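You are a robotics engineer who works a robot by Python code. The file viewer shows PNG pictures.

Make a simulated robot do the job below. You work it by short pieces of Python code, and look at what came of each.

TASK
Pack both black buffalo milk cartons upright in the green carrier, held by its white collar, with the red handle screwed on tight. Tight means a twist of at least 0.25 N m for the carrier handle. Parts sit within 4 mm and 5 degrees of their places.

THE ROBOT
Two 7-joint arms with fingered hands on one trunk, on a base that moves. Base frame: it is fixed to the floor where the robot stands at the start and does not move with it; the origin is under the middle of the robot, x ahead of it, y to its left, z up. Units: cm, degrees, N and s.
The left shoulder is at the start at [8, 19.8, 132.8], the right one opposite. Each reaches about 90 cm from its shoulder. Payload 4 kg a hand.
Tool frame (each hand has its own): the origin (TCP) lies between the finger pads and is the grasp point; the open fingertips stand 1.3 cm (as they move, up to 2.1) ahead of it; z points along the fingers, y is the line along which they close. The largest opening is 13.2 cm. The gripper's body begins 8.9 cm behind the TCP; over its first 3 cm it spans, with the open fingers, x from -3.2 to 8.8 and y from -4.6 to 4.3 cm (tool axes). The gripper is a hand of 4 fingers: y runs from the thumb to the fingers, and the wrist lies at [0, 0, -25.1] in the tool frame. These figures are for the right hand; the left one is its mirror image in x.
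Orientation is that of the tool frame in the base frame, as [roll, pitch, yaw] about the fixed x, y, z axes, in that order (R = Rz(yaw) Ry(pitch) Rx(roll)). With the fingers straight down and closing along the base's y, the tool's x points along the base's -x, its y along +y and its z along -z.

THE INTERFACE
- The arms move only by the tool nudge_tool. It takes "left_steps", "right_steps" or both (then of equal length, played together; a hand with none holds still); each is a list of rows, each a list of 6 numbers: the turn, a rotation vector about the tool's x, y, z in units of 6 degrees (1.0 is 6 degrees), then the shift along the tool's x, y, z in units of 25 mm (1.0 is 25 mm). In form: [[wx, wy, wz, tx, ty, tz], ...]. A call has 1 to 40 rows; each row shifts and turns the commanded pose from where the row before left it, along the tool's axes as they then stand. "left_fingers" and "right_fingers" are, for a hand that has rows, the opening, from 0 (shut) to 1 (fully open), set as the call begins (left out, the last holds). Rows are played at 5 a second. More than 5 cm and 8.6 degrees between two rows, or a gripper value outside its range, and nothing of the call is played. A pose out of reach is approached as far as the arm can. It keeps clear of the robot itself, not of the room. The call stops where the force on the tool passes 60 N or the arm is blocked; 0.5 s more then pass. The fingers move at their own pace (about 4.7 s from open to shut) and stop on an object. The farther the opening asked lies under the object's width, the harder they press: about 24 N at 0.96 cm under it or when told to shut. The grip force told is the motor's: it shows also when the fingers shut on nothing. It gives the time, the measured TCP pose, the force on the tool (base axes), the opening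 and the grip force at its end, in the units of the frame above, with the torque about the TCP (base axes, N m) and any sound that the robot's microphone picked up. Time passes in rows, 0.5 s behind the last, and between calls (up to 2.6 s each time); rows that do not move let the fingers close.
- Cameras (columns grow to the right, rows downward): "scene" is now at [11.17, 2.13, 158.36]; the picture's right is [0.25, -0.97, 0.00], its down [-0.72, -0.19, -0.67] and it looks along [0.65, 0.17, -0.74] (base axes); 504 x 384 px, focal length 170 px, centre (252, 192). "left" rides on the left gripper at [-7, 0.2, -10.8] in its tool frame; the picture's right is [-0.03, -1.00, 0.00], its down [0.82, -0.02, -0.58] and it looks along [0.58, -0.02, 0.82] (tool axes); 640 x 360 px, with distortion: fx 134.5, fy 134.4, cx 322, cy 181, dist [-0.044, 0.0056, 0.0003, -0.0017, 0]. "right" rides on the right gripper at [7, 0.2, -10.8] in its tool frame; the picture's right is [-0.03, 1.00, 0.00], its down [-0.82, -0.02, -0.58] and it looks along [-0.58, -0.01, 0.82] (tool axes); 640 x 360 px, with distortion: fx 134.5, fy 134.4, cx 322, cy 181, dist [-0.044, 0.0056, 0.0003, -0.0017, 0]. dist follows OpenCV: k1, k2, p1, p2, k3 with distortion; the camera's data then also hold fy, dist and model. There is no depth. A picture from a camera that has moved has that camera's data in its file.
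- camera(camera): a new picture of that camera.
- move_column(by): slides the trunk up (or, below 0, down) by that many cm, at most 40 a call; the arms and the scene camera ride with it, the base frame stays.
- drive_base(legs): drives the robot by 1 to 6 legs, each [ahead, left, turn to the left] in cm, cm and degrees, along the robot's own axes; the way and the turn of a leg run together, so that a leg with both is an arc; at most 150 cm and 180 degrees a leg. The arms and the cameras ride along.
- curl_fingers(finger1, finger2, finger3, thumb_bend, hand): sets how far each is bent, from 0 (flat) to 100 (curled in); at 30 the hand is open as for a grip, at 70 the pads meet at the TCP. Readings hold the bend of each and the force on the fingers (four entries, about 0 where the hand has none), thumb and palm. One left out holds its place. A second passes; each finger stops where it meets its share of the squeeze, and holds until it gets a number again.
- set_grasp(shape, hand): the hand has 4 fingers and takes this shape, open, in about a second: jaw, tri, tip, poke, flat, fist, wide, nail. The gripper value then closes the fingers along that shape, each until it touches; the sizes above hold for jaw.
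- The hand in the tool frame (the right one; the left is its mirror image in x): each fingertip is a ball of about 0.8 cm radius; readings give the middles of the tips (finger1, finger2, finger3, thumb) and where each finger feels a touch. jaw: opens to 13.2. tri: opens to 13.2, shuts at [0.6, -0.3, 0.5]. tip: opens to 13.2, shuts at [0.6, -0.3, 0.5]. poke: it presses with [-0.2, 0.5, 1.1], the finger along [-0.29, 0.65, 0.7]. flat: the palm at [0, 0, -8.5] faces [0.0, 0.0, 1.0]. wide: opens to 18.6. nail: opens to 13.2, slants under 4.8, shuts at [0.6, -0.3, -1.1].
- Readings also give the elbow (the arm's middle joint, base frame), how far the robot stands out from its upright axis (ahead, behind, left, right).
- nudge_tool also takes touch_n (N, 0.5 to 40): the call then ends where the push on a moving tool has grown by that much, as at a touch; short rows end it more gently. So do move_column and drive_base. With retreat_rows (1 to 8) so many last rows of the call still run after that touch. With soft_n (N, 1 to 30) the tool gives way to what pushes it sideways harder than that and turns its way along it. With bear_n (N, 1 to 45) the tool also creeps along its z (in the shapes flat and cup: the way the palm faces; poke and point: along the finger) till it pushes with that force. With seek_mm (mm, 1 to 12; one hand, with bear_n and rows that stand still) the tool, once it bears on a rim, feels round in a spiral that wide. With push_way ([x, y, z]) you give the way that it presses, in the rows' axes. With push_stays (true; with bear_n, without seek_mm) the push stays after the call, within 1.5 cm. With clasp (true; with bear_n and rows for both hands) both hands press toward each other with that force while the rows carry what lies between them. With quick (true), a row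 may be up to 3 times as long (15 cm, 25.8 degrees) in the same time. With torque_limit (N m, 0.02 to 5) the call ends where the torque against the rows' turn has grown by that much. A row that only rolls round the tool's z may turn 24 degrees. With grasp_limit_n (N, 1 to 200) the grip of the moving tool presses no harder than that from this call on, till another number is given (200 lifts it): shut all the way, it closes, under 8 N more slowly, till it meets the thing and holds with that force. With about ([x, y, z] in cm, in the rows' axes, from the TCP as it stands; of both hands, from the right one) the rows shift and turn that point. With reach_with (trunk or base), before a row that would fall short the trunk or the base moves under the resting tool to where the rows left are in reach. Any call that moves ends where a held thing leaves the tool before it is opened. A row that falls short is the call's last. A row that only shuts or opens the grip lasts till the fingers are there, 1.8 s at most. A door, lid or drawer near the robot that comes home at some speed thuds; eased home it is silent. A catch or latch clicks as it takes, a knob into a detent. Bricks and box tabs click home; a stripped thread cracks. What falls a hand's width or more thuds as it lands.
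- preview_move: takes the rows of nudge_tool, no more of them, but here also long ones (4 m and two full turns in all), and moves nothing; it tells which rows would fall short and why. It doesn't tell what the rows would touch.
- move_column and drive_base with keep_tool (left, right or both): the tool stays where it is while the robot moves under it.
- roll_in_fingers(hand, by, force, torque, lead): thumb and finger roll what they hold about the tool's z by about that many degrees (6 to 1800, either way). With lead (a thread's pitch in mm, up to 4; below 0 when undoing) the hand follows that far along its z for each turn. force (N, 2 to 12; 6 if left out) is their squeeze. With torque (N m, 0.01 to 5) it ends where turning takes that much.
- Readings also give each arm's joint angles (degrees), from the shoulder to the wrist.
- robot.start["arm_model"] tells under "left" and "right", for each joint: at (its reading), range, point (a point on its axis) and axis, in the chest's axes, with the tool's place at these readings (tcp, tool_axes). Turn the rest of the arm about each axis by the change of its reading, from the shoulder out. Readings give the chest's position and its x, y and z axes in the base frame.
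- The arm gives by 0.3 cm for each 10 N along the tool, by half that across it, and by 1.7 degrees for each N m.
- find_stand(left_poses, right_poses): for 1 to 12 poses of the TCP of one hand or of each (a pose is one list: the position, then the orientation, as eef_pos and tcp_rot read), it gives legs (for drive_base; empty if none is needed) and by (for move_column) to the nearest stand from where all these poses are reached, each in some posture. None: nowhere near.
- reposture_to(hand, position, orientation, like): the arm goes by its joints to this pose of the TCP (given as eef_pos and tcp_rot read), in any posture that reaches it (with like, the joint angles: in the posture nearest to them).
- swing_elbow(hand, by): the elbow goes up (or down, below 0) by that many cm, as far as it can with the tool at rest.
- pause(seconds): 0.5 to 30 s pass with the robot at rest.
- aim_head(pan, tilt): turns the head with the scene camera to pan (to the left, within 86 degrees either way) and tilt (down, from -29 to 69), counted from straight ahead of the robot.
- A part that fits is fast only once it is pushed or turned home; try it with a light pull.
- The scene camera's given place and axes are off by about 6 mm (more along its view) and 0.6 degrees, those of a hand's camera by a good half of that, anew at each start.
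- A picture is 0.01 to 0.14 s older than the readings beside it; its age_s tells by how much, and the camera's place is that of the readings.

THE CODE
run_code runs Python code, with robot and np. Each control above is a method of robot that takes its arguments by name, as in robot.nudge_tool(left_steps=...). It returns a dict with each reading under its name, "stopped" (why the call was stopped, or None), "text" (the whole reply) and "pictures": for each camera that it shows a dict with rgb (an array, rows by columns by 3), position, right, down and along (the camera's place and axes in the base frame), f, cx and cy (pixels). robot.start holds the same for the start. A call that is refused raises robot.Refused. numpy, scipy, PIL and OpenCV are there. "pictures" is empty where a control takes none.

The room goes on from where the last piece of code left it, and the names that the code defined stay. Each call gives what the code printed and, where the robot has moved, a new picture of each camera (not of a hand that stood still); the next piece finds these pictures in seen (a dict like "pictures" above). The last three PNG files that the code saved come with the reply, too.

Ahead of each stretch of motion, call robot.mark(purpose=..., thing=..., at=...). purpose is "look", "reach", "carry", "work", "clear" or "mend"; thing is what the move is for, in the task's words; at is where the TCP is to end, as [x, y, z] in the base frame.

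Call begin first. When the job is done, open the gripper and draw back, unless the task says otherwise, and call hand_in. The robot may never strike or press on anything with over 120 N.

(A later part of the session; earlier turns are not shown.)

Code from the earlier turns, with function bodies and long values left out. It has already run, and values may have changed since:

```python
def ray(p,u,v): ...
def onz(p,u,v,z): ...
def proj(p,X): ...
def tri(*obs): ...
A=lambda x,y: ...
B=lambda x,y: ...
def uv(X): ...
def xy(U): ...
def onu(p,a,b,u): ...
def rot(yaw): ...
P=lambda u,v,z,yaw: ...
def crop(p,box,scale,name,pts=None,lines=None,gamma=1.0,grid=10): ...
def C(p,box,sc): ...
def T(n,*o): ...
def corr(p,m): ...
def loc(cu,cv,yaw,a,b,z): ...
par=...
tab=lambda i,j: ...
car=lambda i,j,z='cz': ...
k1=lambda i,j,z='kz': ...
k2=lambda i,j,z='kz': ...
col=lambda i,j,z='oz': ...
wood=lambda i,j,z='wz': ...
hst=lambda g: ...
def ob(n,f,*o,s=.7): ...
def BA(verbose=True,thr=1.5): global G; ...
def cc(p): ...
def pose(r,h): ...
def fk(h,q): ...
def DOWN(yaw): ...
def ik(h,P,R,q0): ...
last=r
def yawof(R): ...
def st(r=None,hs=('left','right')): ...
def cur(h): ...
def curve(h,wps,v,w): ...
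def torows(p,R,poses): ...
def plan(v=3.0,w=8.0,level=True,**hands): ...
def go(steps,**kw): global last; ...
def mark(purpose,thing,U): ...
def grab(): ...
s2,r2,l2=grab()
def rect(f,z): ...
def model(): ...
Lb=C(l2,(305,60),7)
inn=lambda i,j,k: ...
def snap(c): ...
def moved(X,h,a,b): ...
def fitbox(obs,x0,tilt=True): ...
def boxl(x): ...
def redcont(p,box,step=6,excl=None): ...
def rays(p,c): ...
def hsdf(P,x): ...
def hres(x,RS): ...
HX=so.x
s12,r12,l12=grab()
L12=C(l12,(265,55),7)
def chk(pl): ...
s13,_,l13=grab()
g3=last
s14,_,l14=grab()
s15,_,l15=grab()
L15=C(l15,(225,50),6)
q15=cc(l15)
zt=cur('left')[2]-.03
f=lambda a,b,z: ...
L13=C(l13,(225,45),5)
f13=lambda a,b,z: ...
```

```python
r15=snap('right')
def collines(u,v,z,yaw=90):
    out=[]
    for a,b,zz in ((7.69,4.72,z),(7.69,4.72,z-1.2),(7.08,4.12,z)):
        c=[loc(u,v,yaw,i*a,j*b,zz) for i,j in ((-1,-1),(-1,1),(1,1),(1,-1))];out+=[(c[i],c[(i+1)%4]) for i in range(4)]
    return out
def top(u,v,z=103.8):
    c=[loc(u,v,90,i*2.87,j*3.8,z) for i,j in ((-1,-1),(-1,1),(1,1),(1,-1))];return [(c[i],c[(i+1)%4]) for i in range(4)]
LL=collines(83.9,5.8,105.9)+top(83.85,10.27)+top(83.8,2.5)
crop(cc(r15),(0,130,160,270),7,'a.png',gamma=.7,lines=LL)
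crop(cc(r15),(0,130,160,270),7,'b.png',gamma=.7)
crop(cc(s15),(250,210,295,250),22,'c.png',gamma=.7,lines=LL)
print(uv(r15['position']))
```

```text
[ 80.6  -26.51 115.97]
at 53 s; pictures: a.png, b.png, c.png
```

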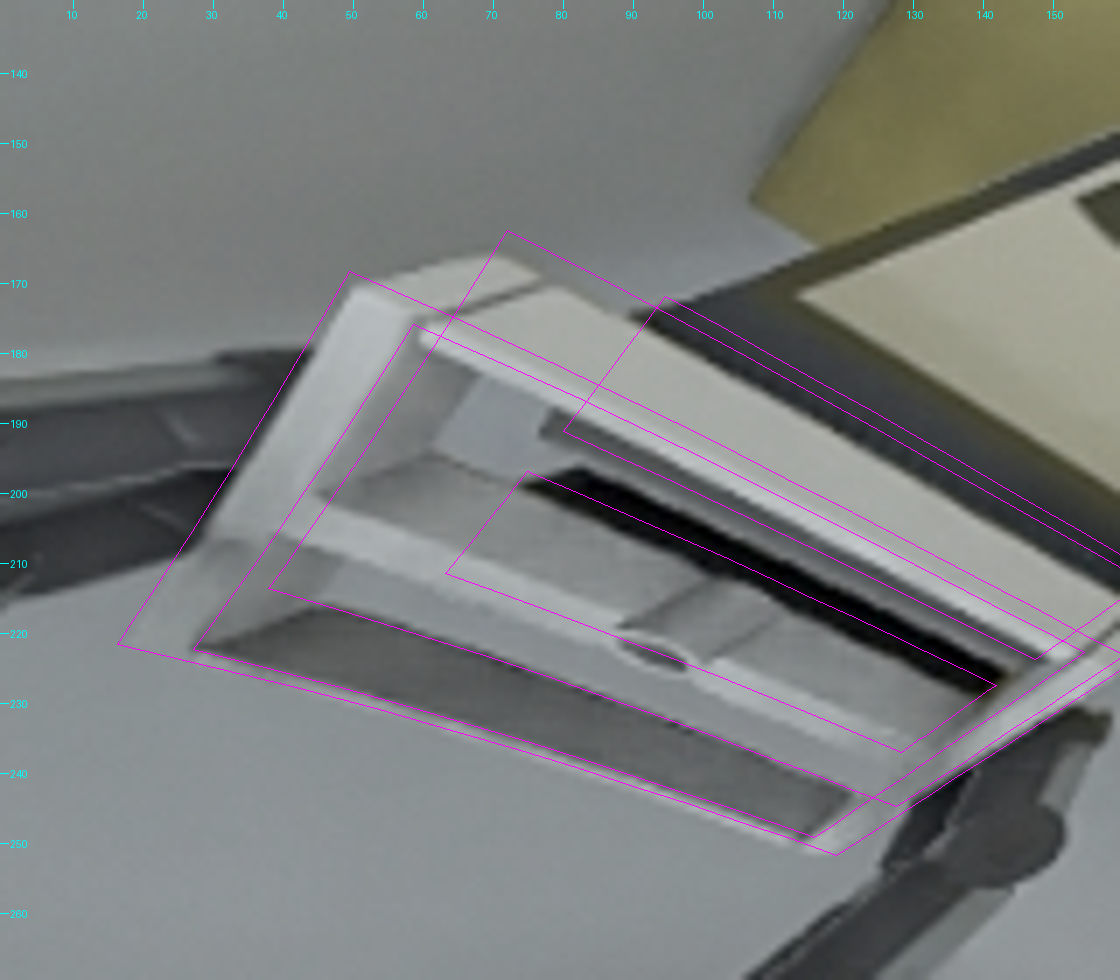

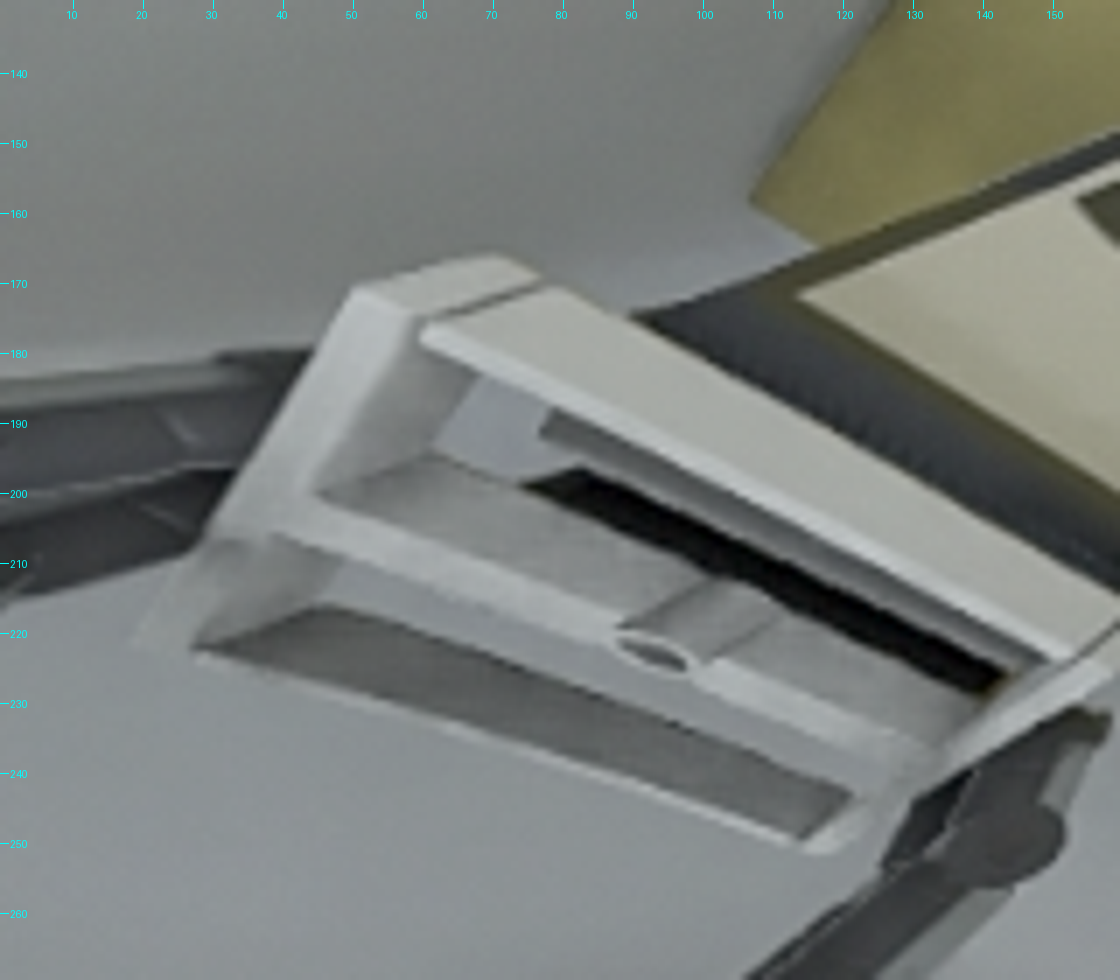

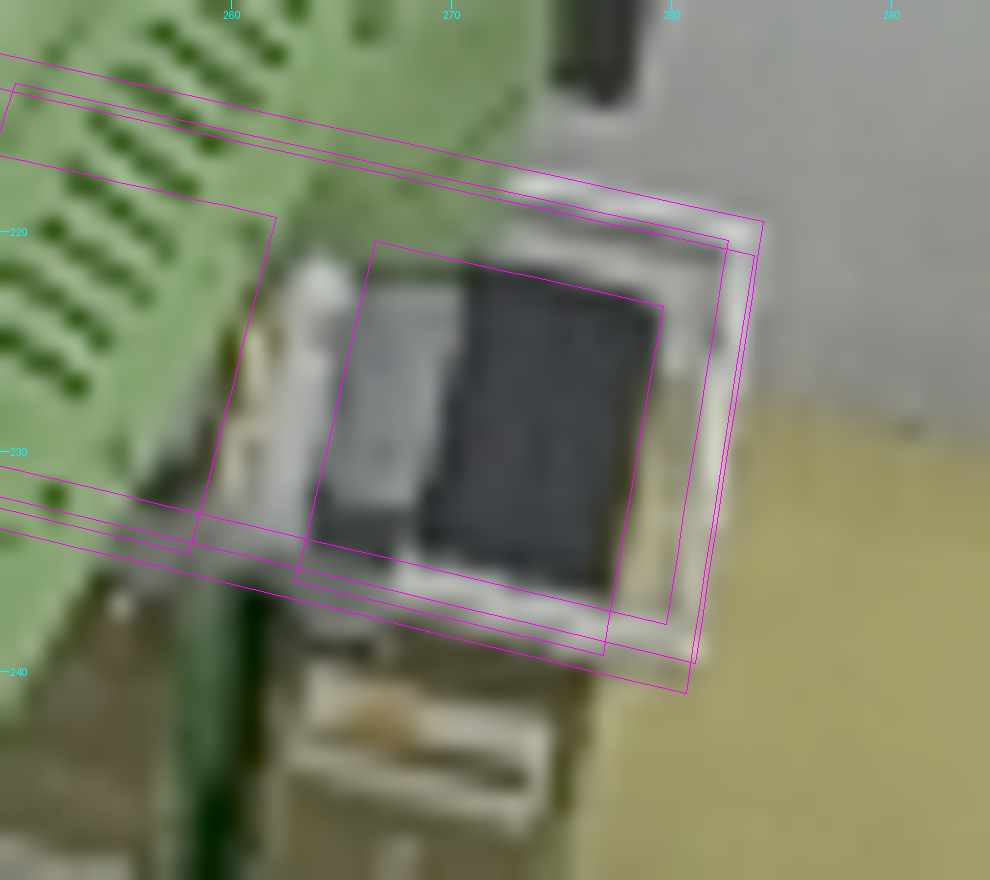

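```python
R15=C(r15,(0,130),7)
def T2(n,*o):
    X,e=tri(*[(cc(p),a,b) for p,a,b in o]);print(n,uv(X),e);return uv(X)
T2('hole',L15(586,788),R15(655,655))
T2('collar in far-left',L15(1003,244),R15(189,648))
T2('collar in near-left',L15(212,213),R15(806,843))
T2('collar in far-right',L15(776,1072),R15(420,343))
T2('collar bar far right',L15(848,833),R15(312,493))
T2('k1 inner far',L15(826,637),R15(521,486))
T2('k1 inner near',L15(336,620),R15(988,702))
T2('k2 outer far',L15(752,968),R15(628,315))
```

```text
hole [ 83.89   5.87 106.07] [0.01, 0.01]
collar in far-left [ 88.1   12.95 105.88] [0.02, 0.02]
collar in near-left [ 79.82  12.97 105.99] [0.03, 0.03]
collar in far-right [ 87.9   -1.08 106.02] [0.07, 0.07]
collar bar far right [ 88.04   5.05 105.91] [0.07, 0.07]
k1 inner far [ 87.6    7.55 104.02] [0.11, 0.11]
k1 inner near [ 79.88   7.59 104.08] [0.01, 0.01]
k2 outer far [ 87.61  -0.1  104.16] [0.01, 0.01]
at 53 s; pictures: none, as the robot has not moved
```

```python
c=cur('left');TG=[c[0]-.1,c[1]+.74]
go(plan(left=[TG+[c[2]-.5,90]],v=.4),touch_n=3)
l16=snap('left');r16=snap('right');s16=snap('scene')
crop(cc(l16),(225,50,425,245),6,'a.png',gamma=.6)
crop(cc(r16),(0,130,180,270),7,'b.png',gamma=.7)
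```

```text
stopped: None t 54.5 []
left [ 83.49   7.09 105.45] yaw 90.4 tilt [0.1 0.1] F [-0.02 -0.1  -0.6 ] M [-0.02 -0.03 -0.02] w 8.95 g 11.8 ff [9.2, 9.6, 11.5, 0.0, 7.2, 0.0] q [-17.9, -11.8, 75.3, 49.3, 119.7, 147.9, -42.3]
at 55 s; pictures: scene, left, a.png, b.png
```

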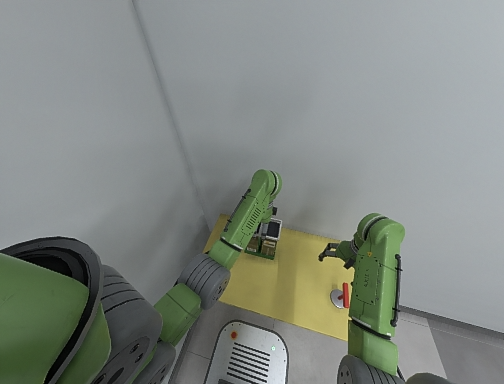

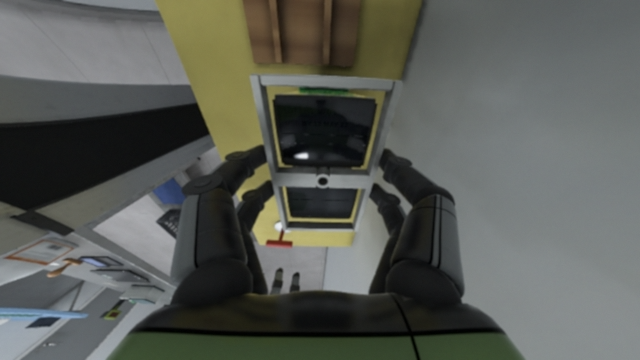

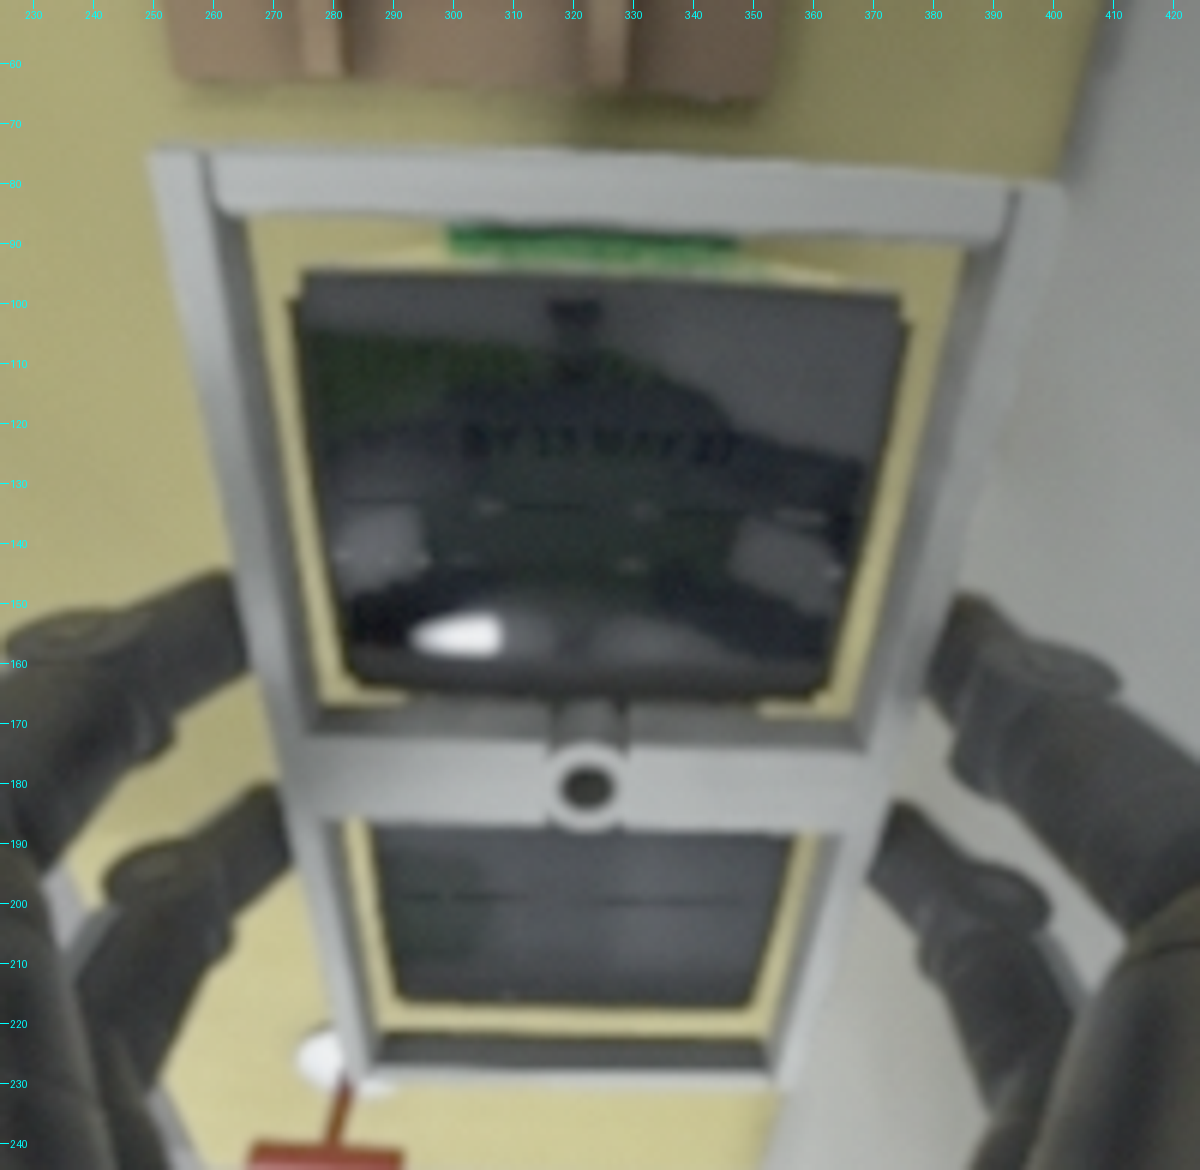

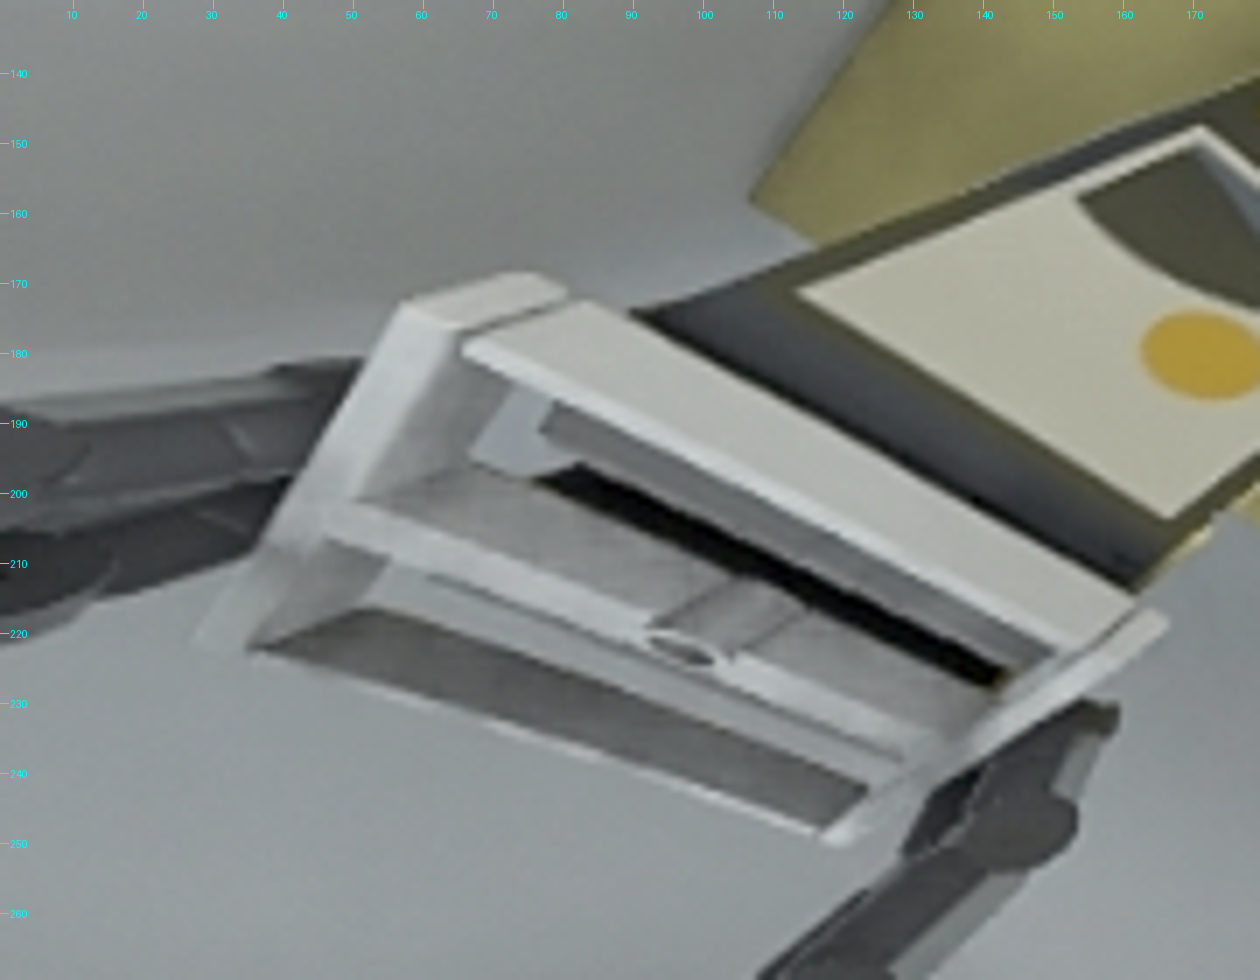

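```python
L16=C(l16,(225,50),6);R16=C(r16,(0,130),7)
h=T2('hole',L16(586,788),R16(686,650))
f=lambda a,b,z:uv(onz(cc(l16),*L16(a,b)[1:],z))[:2]
print('k1',[f(*q,104.08) for q in [(302,269),(902,297),(345,689),(830,702)]],'k2',[f(*q,104.08) for q in [(397,1004),(752,1012)]])
print('collar',[f(*q,h[2]) for q in [(212,213),(1003,244),(302,737),(868,752),(367,1064),(776,1072)]])
f=lambda a,b,z:uv(onz(cc(l15),*L15(a,b)[1:],z))[:2]
print('before k1',[f(*q,104.08) for q in [(336,624),(826,637)]],[f(*q,104.08) for q in [(394,962),(752,968)]],f(582,664,103.5))
```

```text
hole [ 83.75   6.75 105.59] [0.0, 0.0]
k1 [array([80.03, 13.37]), array([87.48, 13.37]), array([79.81,  7.51]), array([87.76,  7.57])] k2 [array([79.88, -0.3 ]), array([87.71, -0.28])]
collar [array([79.62, 13.93]), array([87.92, 14.  ]), array([79.54,  7.52]), array([87.95,  7.57]), array([79.54, -0.36]), array([87.97, -0.32])]
before k1 [array([79.86,  7.53]), array([87.69,  7.56])] [array([79.93, -0.28]), array([87.64, -0.19])] [83.79  6.65]
at 55 s; pictures: none, as the robot has not moved
```

```python
c=cur('left');TG=[c[0]+.03,c[1]-.2]
go(plan(left=[TG+[c[2]-.25,c[3]],TG+[c[2]-1,c[3]],TG+[101.2,c[3]]],v=.3,level=False),touch_n=3.5)
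l17=snap('left');r17=snap('right')
crop(cc(l17),(225,50,425,245),6,'a.png',gamma=.6)
crop(cc(r17),(0,130,200,270),6,'b.png',gamma=.7)
```

```text
stopped: stopped in row 12 (left hand): the force on the tool changed by as much as was asked; the commanded pose now lies on the row's line, as far along as the tool got t 57.4 []
left [ 83.54   6.9  102.35] yaw 90.4 tilt [0.1 0.1] F [-0.13 -1.82  0.2 ] M [-0.01  0.    0.03] w 8.94 g 11.7 ff [9.2, 9.7, 11.7, 0.1, 7.5, 0.0] q [-18.2, -10.8, 68.5, 52.8, 123.9, 142.7, -37.9]
at 57 s; pictures: scene, left, a.png, b.png
```

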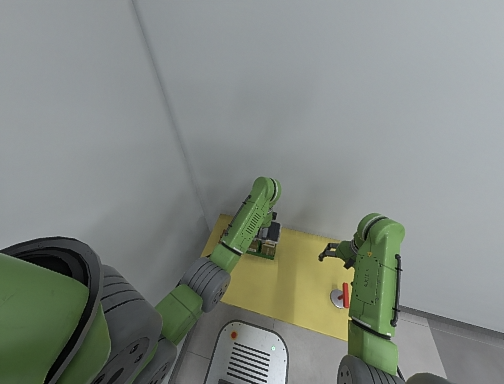

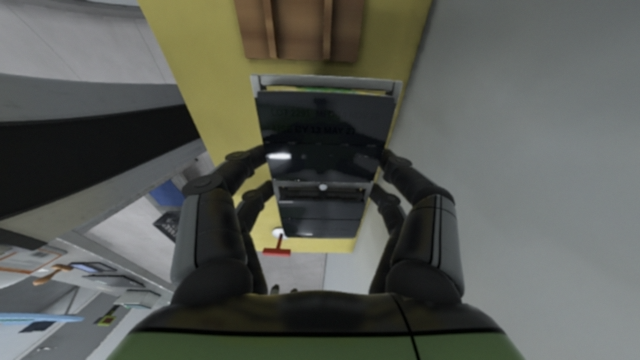

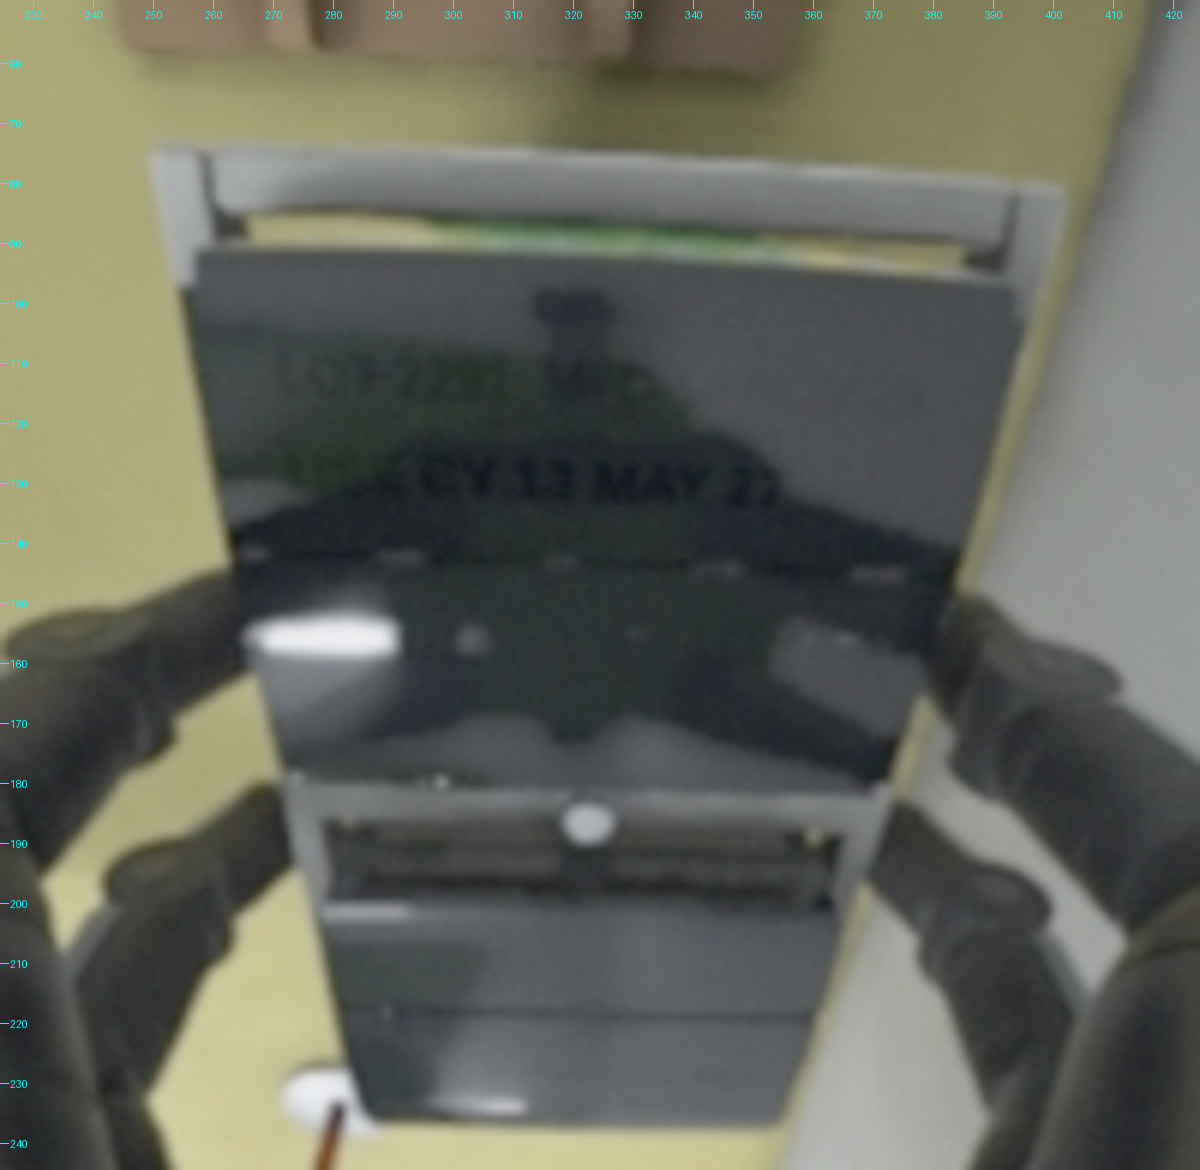

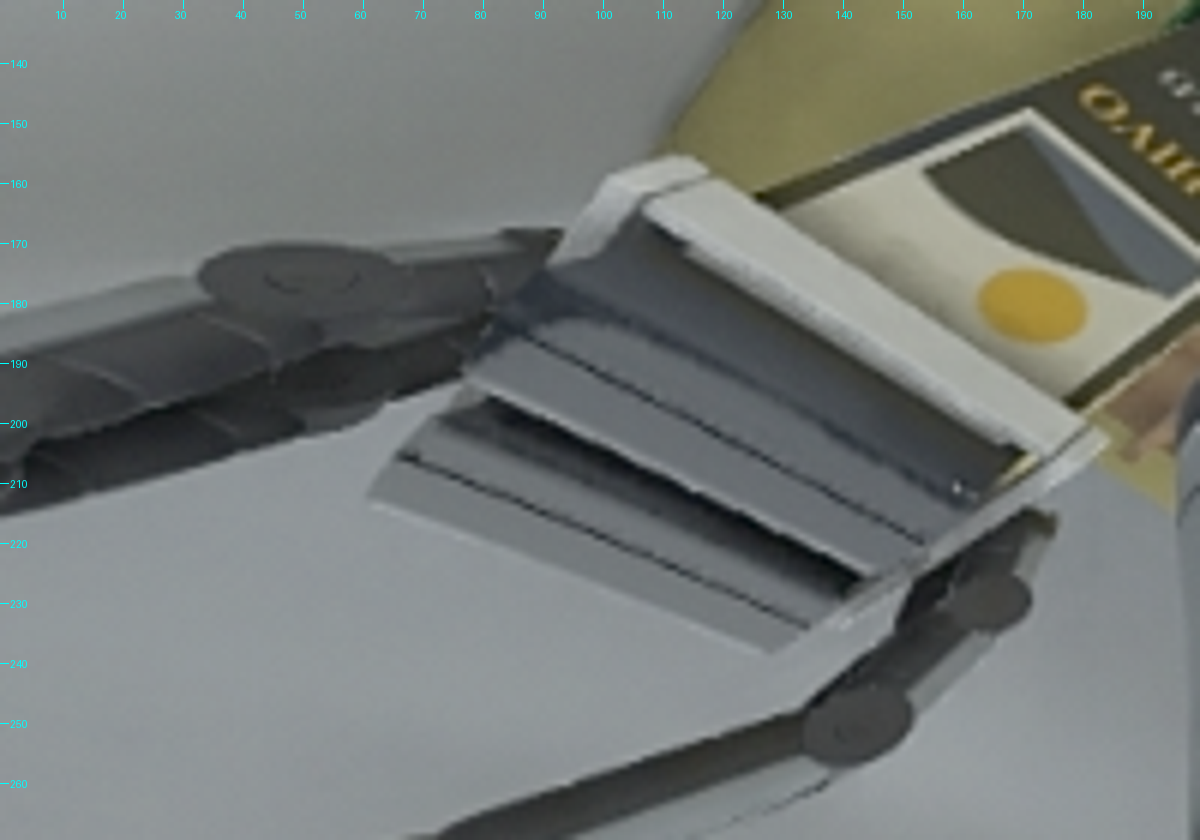

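```python
c=cur('left');TG=[c[0],c[1]-.08]
go(plan(left=[TG+[c[2]-.15,c[3]],TG+[101.1,c[3]]],v=.2,level=False),touch_n=6)
l18=snap('left');r18=snap('right')
crop(cc(l18),(225,50,425,245),6,'a.png',gamma=.6)
```

```text
stopped: stopped in row 7 (left hand): the force on the tool changed by as much as was asked; the commanded pose now lies on the row's line, as far along as the tool got t 59.4 []
left [ 83.54   6.83 101.61] yaw 90.4 tilt [0.2 0.1] F [ 0.01 -1.24  1.4 ] M [ 0.   -0.03  0.02] w 8.9 g 11.7 ff [9.4, 9.9, 12.3, 0.0, 7.3, 0.1] q [-18.2, -10.5, 66.9, 53.5, 124.8, 141.3, -36.9]
at 59 s; pictures: scene, left, a.png
```

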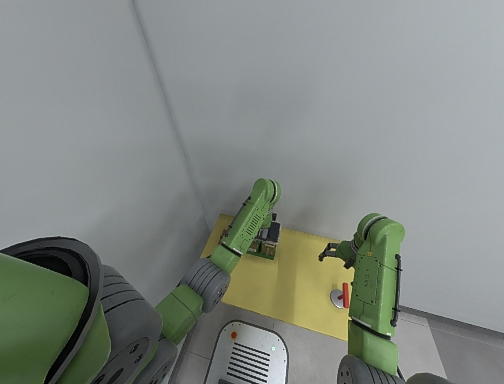

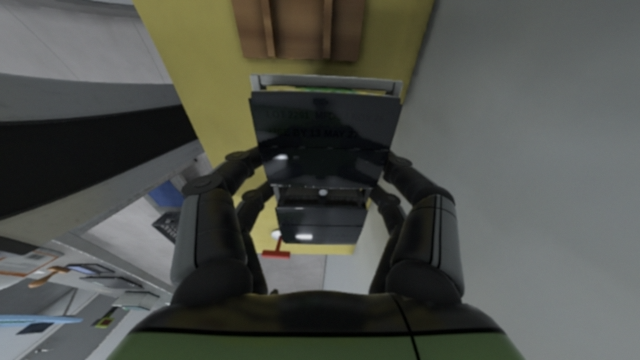

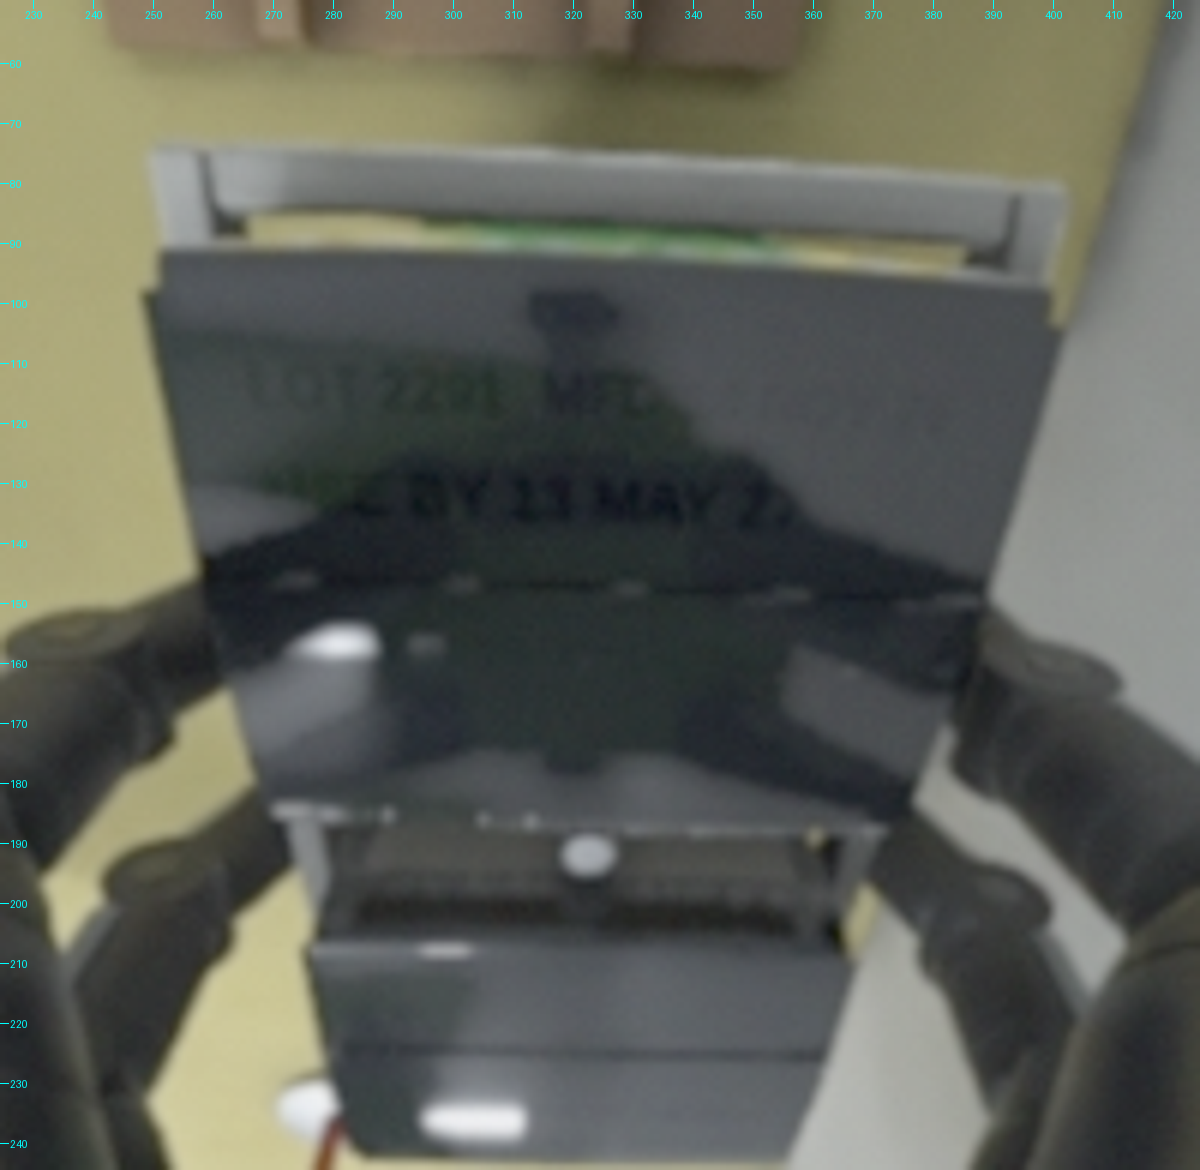

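```python
c=cur('left');print(cur('right'))
def pv(**k):
    pl=plan(**k);t=robot.preview_move(**pl)['text'];print(len(list(pl.values())[0]),t.split('\n')[0]);return pl
pv(left=[[c[0],c[1],106.5,c[3]],[83,11,109,72],[79,23.5,109,10]],v=2.8,w=7)
pv(left=[[c[0],c[1],106.5,c[3]],[83,11,109,72],[80,23.5,110,15]],v=2.8,w=7)
Hh=[HX[0],HX[1]]
pv(right=[[73,-28,99,160],Hh+[96,176.5]],v=2,w=6)
pv(right=[[73,-28,99,160],Hh+[96,176.5],Hh+[91.4,176.5]],v=2,w=6)
pv(right=[[73,-28,99,160],Hh+[96,176.5],Hh+[91.4,176.5],Hh+[96,176.5],[78,-22,106,176.5],[83,-5,113,180],[83.8,6.4,112,180]],v=3.5,w=7)
pv(right=[[73,-28,100,60],Hh+[96,-3.5]],v=2,w=7)
```

```text
[ 74.7  -23.12 105.15 151.2 ]
16 every row is in reach
15 every row is in reach
7 every row is in reach
11 every row is in reach
23 right hand would fall short: row 20, 21, 22, 23 (row 20: the arm would meet the other arm; short by 2.5 cm and 0.0 degrees; no clear posture reaches the last pose from here; it does with the base 0.0 cm ahead and 10.0 to the left; with reach_with the robot looks for a place from which the rows are in reach)
23 every row is in reach
at 59 s; pictures: scene
```

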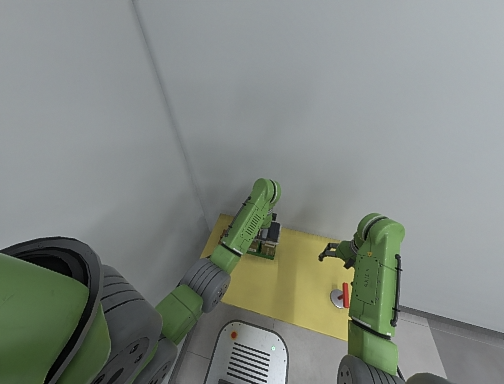

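```python
mark('clear','white collar',[79,23.5,109])
go(dict(left_steps=[[0]*6]),left_fingers=.86)
assert last['left_grip_width']>10.8
c=cur('left')
pl=chk(plan(left=[[c[0],c[1],106.5,c[3]],[83,11,109,72],[79,23.5,109,10]],right=[[73,-28,99,160],Hh+[96,176.5]],v=2.8,w=7))
mark('reach','red handle',Hh+[91.4])
go(pl,right_fingers=.38)
s19,r19,l19=snap('scene'),snap('right'),snap('left')
crop(cc(r19),(260,70,390,210),7,'a.png',gamma=.8,pts=[xy([HX[0],HX[1],z]) for z in (91.9,84.5)])
```

```text
stopped: None t 60.9 []
left [ 83.53   6.86 101.56] yaw 90.4 tilt [0.1 0.1] F [-0.65 -0.15  1.  ] M [-0.01  0.01 -0.01] w 11.21 g 0.0 ff [0.0, 0.1, 0.1, 0.1, 0.0, 0.0] q [-18.2, -10.6, 66.8, 53.5, 124.9, 141.3, -36.8]
stopped: stopped in row 4 (right hand): the arm was blocked (upper arm on the robot's body); the commanded pose is now the measured one t 62.6 []
left [ 83.54   6.68 105.4 ] yaw 90.3 tilt [0.3 0. ] F [-0.36 -0.63  0.  ] M [-0.02  0.   -0.03] w 11.21 g 0.0 ff [0.0, 0.1, 0.0, 0.1, 0.0, 0.0] q [-18.5, -11.6, 74.6, 50.1, 119.5, 148.2, -42.0]
right [ 74.45 -23.68 103.91] yaw 152.4 tilt [0.05 0.09] F [0.82 0.42 0.1 ] M [ 0.01 -0.   -0.03] w 5.57 g 3.1 ff [0.0, 0.1, 0.0, 0.0, 0.0, 0.0] q [8.0, -47.9, 92.0, 66.1, 124.6, 142.2, -125.5]
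at 63 s; hardest press of base, trunk or arm so far: 57 N; pictures: scene, right, left, a.png
```

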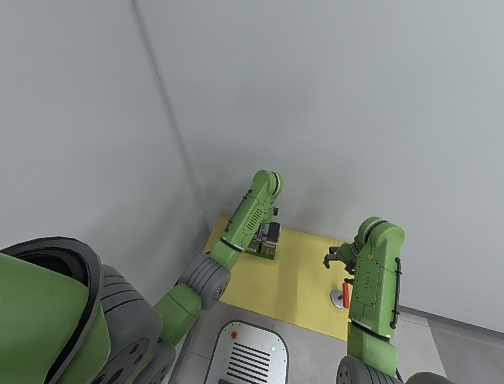

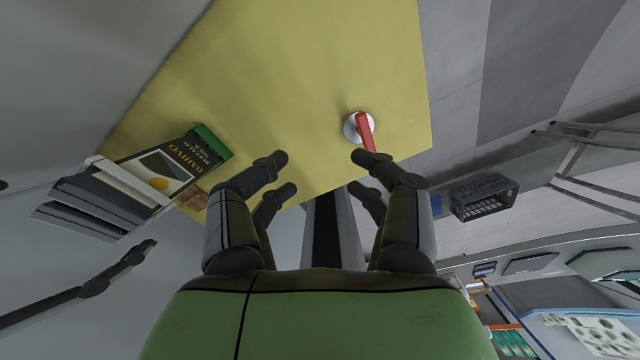

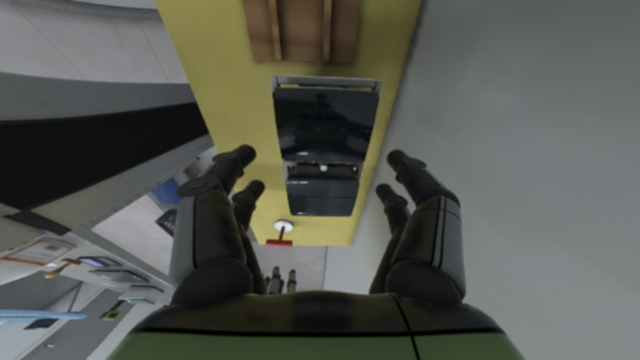

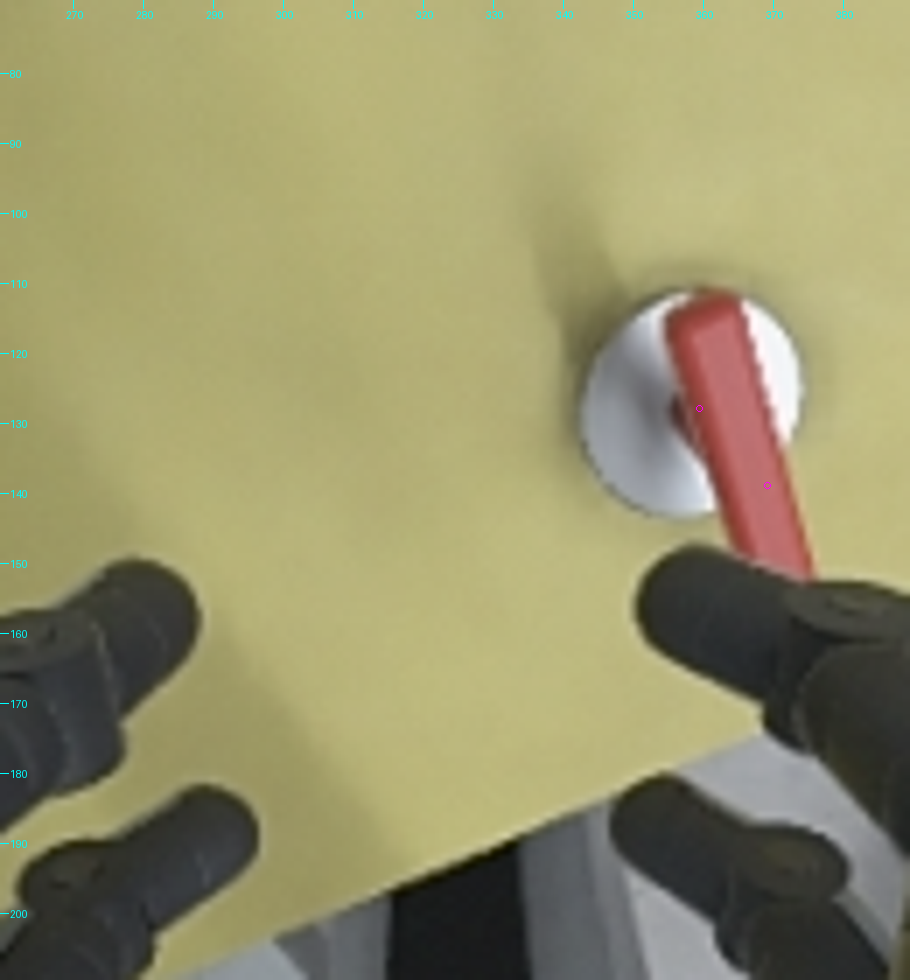

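```python
c=cur('left')
print(ik('left',xy([80,23,109]),DOWN(15),np.array(last['left_joint angles'])))
mark('clear','white collar',[80,23,109])
go(chk(plan(left=[[c[0],c[1]+.2,107,c[3]],[83,11,109,72],[80,23,109,15]],v=2.8,w=7)))
s20,r20,l20=snap('scene'),snap('right'),snap('left')
mark('reach','red handle',[74.5,-33.7,103.9])
last=robot.drive_base(legs=[[0,-10,0]]);st()
crop(cc(l20),(380,40,600,200),5,'a.png',gamma=.6,pts=[xy([83.8,6.55,103.5])])
```

```text
(array([   4.36,  -30.16,   95.  ,   50.4 ,  114.52,  154.35, -145.22]), np.float64(0.0027574829225441326))
stopped: None t 65.8 []
left [ 80.05  23.12 109.06] yaw 15.0 tilt [ 0.32 -0.02] F [-0.29  0.07  0.  ] M [-0.02  0.03  0.  ] w 11.21 g 0.1 ff [0.0, 0.0, 0.0, 0.0, 0.0, 0.0] q [4.4, -30.1, 94.4, 51.6, 113.5, 155.7, -146.4]
stopped: stopped in leg 1: the robot was blocked (trunk on the other arm, right, 1.32 m up); the commanded pose is now the measured one t 67.9 []
left [ 79.89  19.28 108.95] yaw 14.9 tilt [-0.  0.] F [ 0.1  -0.44  0.1 ] M [ 0.    0.01 -0.01] w 11.21 g 0.0 ff [0.1, 0.0, 0.0, 0.0, 0.1, 0.0] q [4.4, -30.0, 94.6, 51.2, 113.3, 155.7, -146.6]
right [ 74.46 -27.15 103.97] yaw 152.9 tilt [ 0.22 -0.  ] F [-0.71  0.48  0.  ] M [-0.05 -0.03  0.01] w 5.01 g 0.1 ff [0.0, 0.0, 0.0, 0.0, 0.0, 0.1] q [7.5, -47.9, 92.2, 66.0, 124.3, 142.4, -125.7]
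at 68 s; hardest press of base, trunk or arm so far: 80 N; pictures: scene, right, left, a.png
```

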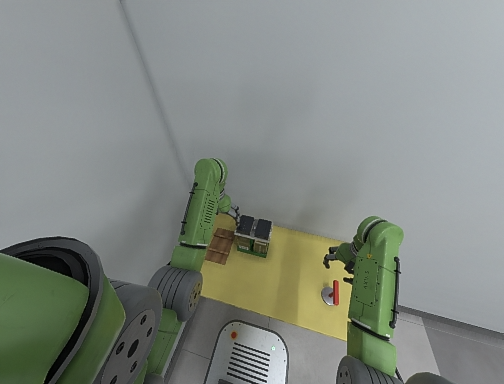

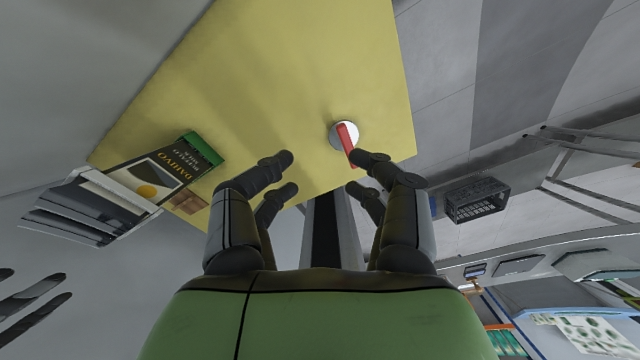

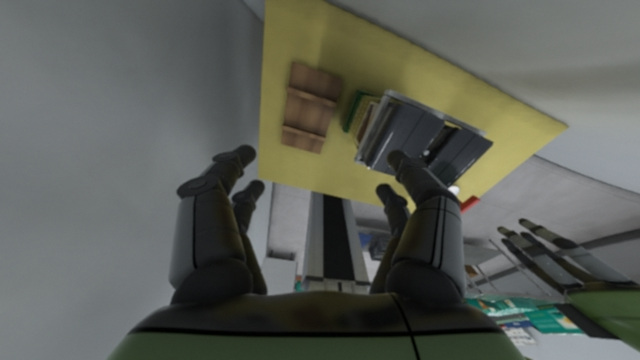

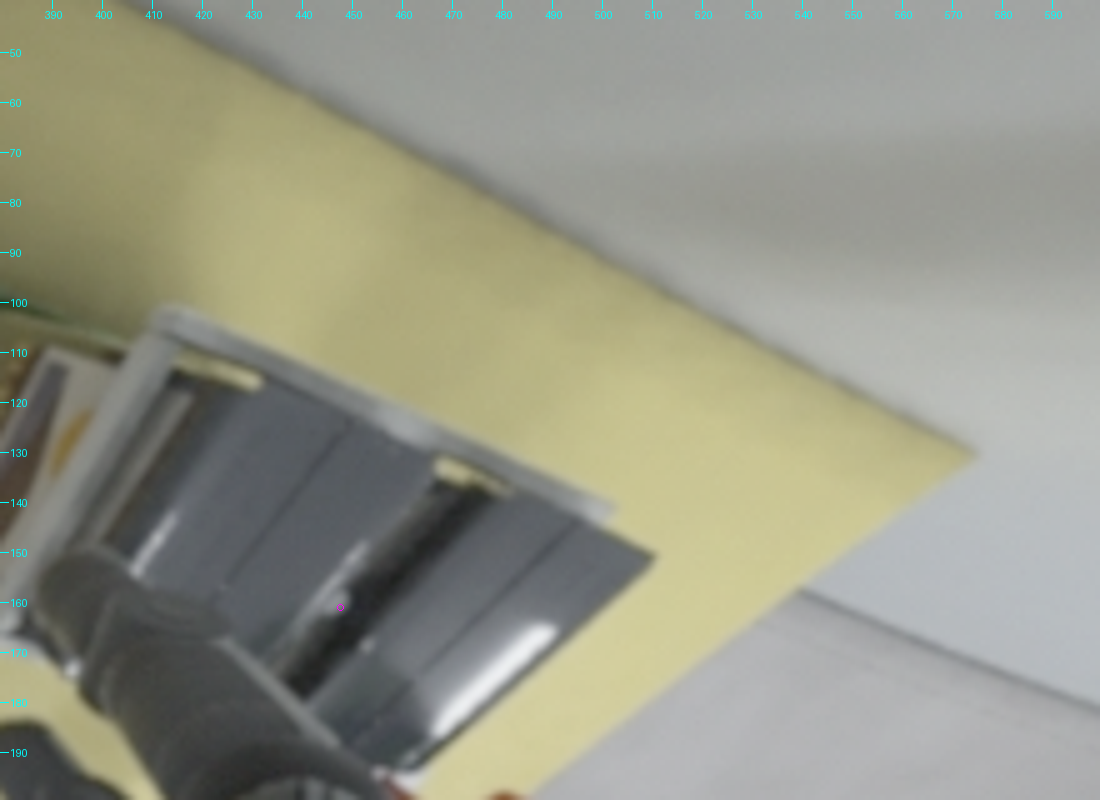

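```python
print([l for l in last['text'].split('\n') if not l.startswith(('left_','right_'))])
mark('mend','red handle',[76,-22,102.5])
go(chk(plan(right=[[76,-22,102.5,160]],v=1.0,w=3)))
```

```text
['time_s: 67.9', 'the right upper arm leant on something, up to 81 N', 'trunk travel left (down, up): [-83.6, 0.4]', 'robot x, y, heading: [34.96, 4.55, 14.1]', 'stands out: [54.8, 27.5, 30.9, 31.1]', 'chest position: [34.92, 4.67, 142.88]', 'chest axes: [[0.9702, 0.2422, -0.0014], [-0.2422, 0.9702, -0.0001], [0.0013, 0.0005, 1.0]]', 'head pan, tilt: [14.6, 47.8]', 'hardest press of base, trunk or arm so far: 80 N', 'stops so far: 2', 'stopped in leg 1: the robot was blocked (trunk on the other arm, right, 1.32 m up); the commanded pose is now the measured one']
stopped: None t 69.4 []
right [ 76.15 -22.16 102.56] yaw 160.1 tilt [-0.13 -0.06] F [ 0.24 -0.26  0.  ] M [ 0.    0.02 -0.01] w 5.01 g 0.0 ff [0.0, 0.0, 0.0, 0.1, 0.1, 0.0] q [-1.8, -41.6, 87.4, 64.5, 123.7, 143.0, -124.2]
at 69 s; hardest press of base, trunk or arm so far: 80 N; pictures: scene, right
```

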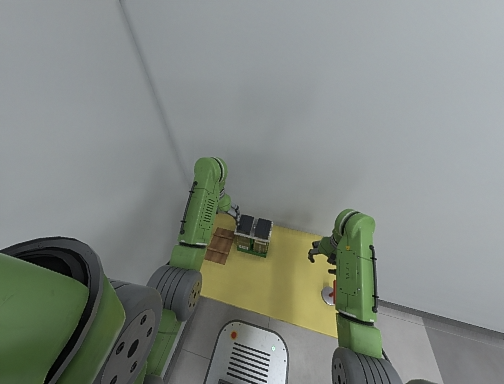

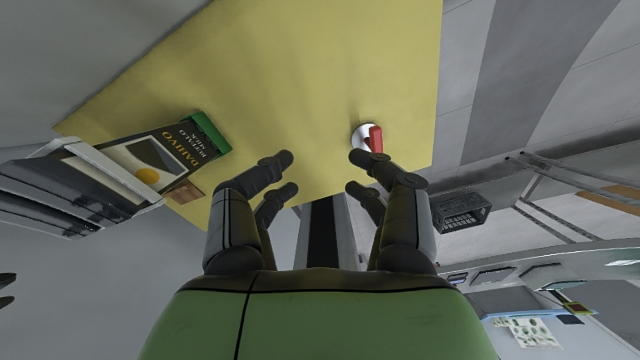

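```python
mark('reach','red handle',Hh+[91.4])
last=robot.drive_base(legs=[[-4.5,-8.3,0]]);st()
assert last['stopped'] is None
print(ik('right',xy(Hh+[95.5]),DOWN(176.5),np.array(last['right_joint angles'])))
go(chk(plan(right=[Hh+[95.5,176.5]],v=1.5,w=4)))
r21=snap('right')
def barl(x):
    c=[loc(x[0],x[1],x[2],i*x[4],j*x[5],x[3]+x[6]-.2) for i,j in ((-1,-1),(-1,1),(1,1),(1,-1))];return [(c[i],c[(i+1)%4]) for i in range(4)]
crop(cc(r21),(260,80,390,210),7,'a.png',gamma=.8,lines=barl(HX),pts=[xy([HX[0],HX[1],z]) for z in (91.9,84.5)])
```

```text
stopped: None t 71.2 []
left [ 75.12  10.54 109.2 ] yaw 14.8 tilt [0.14 0.24] F [-0.29  0.48  0.3 ] M [ 0.01 -0.   -0.02] w 11.21 g 0.0 ff [0.0, 0.1, 0.1, 0.0, 0.0, 0.0] q [4.4, -30.3, 96.3, 49.7, 113.6, 155.3, -146.3]
right [ 71.42 -30.93 102.69] yaw 160.1 tilt [-0.06  0.13] F [ 0.05  0.19 -0.2 ] M [ 0.05  0.04 -0.03] w 5.01 g 0.0 ff [0.1, 0.0, 0.0, 0.0, 0.0, 0.0] q [-1.7, -41.7, 87.4, 64.6, 123.8, 143.0, -124.2]
(array([  -2.42,  -40.82,   76.49,   65.9 ,  134.64,  127.09, -128.86]), np.float64(0.0003594279740458215))
stopped: None t 72.7 []
right [ 70.53 -30.04  95.44] yaw 176.5 tilt [-0.1   0.01] F [-0.12 -0.49  0.5 ] M [0.03 0.01 0.  ] w 5.01 g 0.0 ff [0.1, 0.1, 0.0, 0.1, 0.1, 0.1] q [-2.6, -40.6, 75.2, 67.3, 134.5, 127.7, -129.0]
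at 73 s; hardest press of base, trunk or arm so far: 80 N; pictures: scene, right, left, a.png
```

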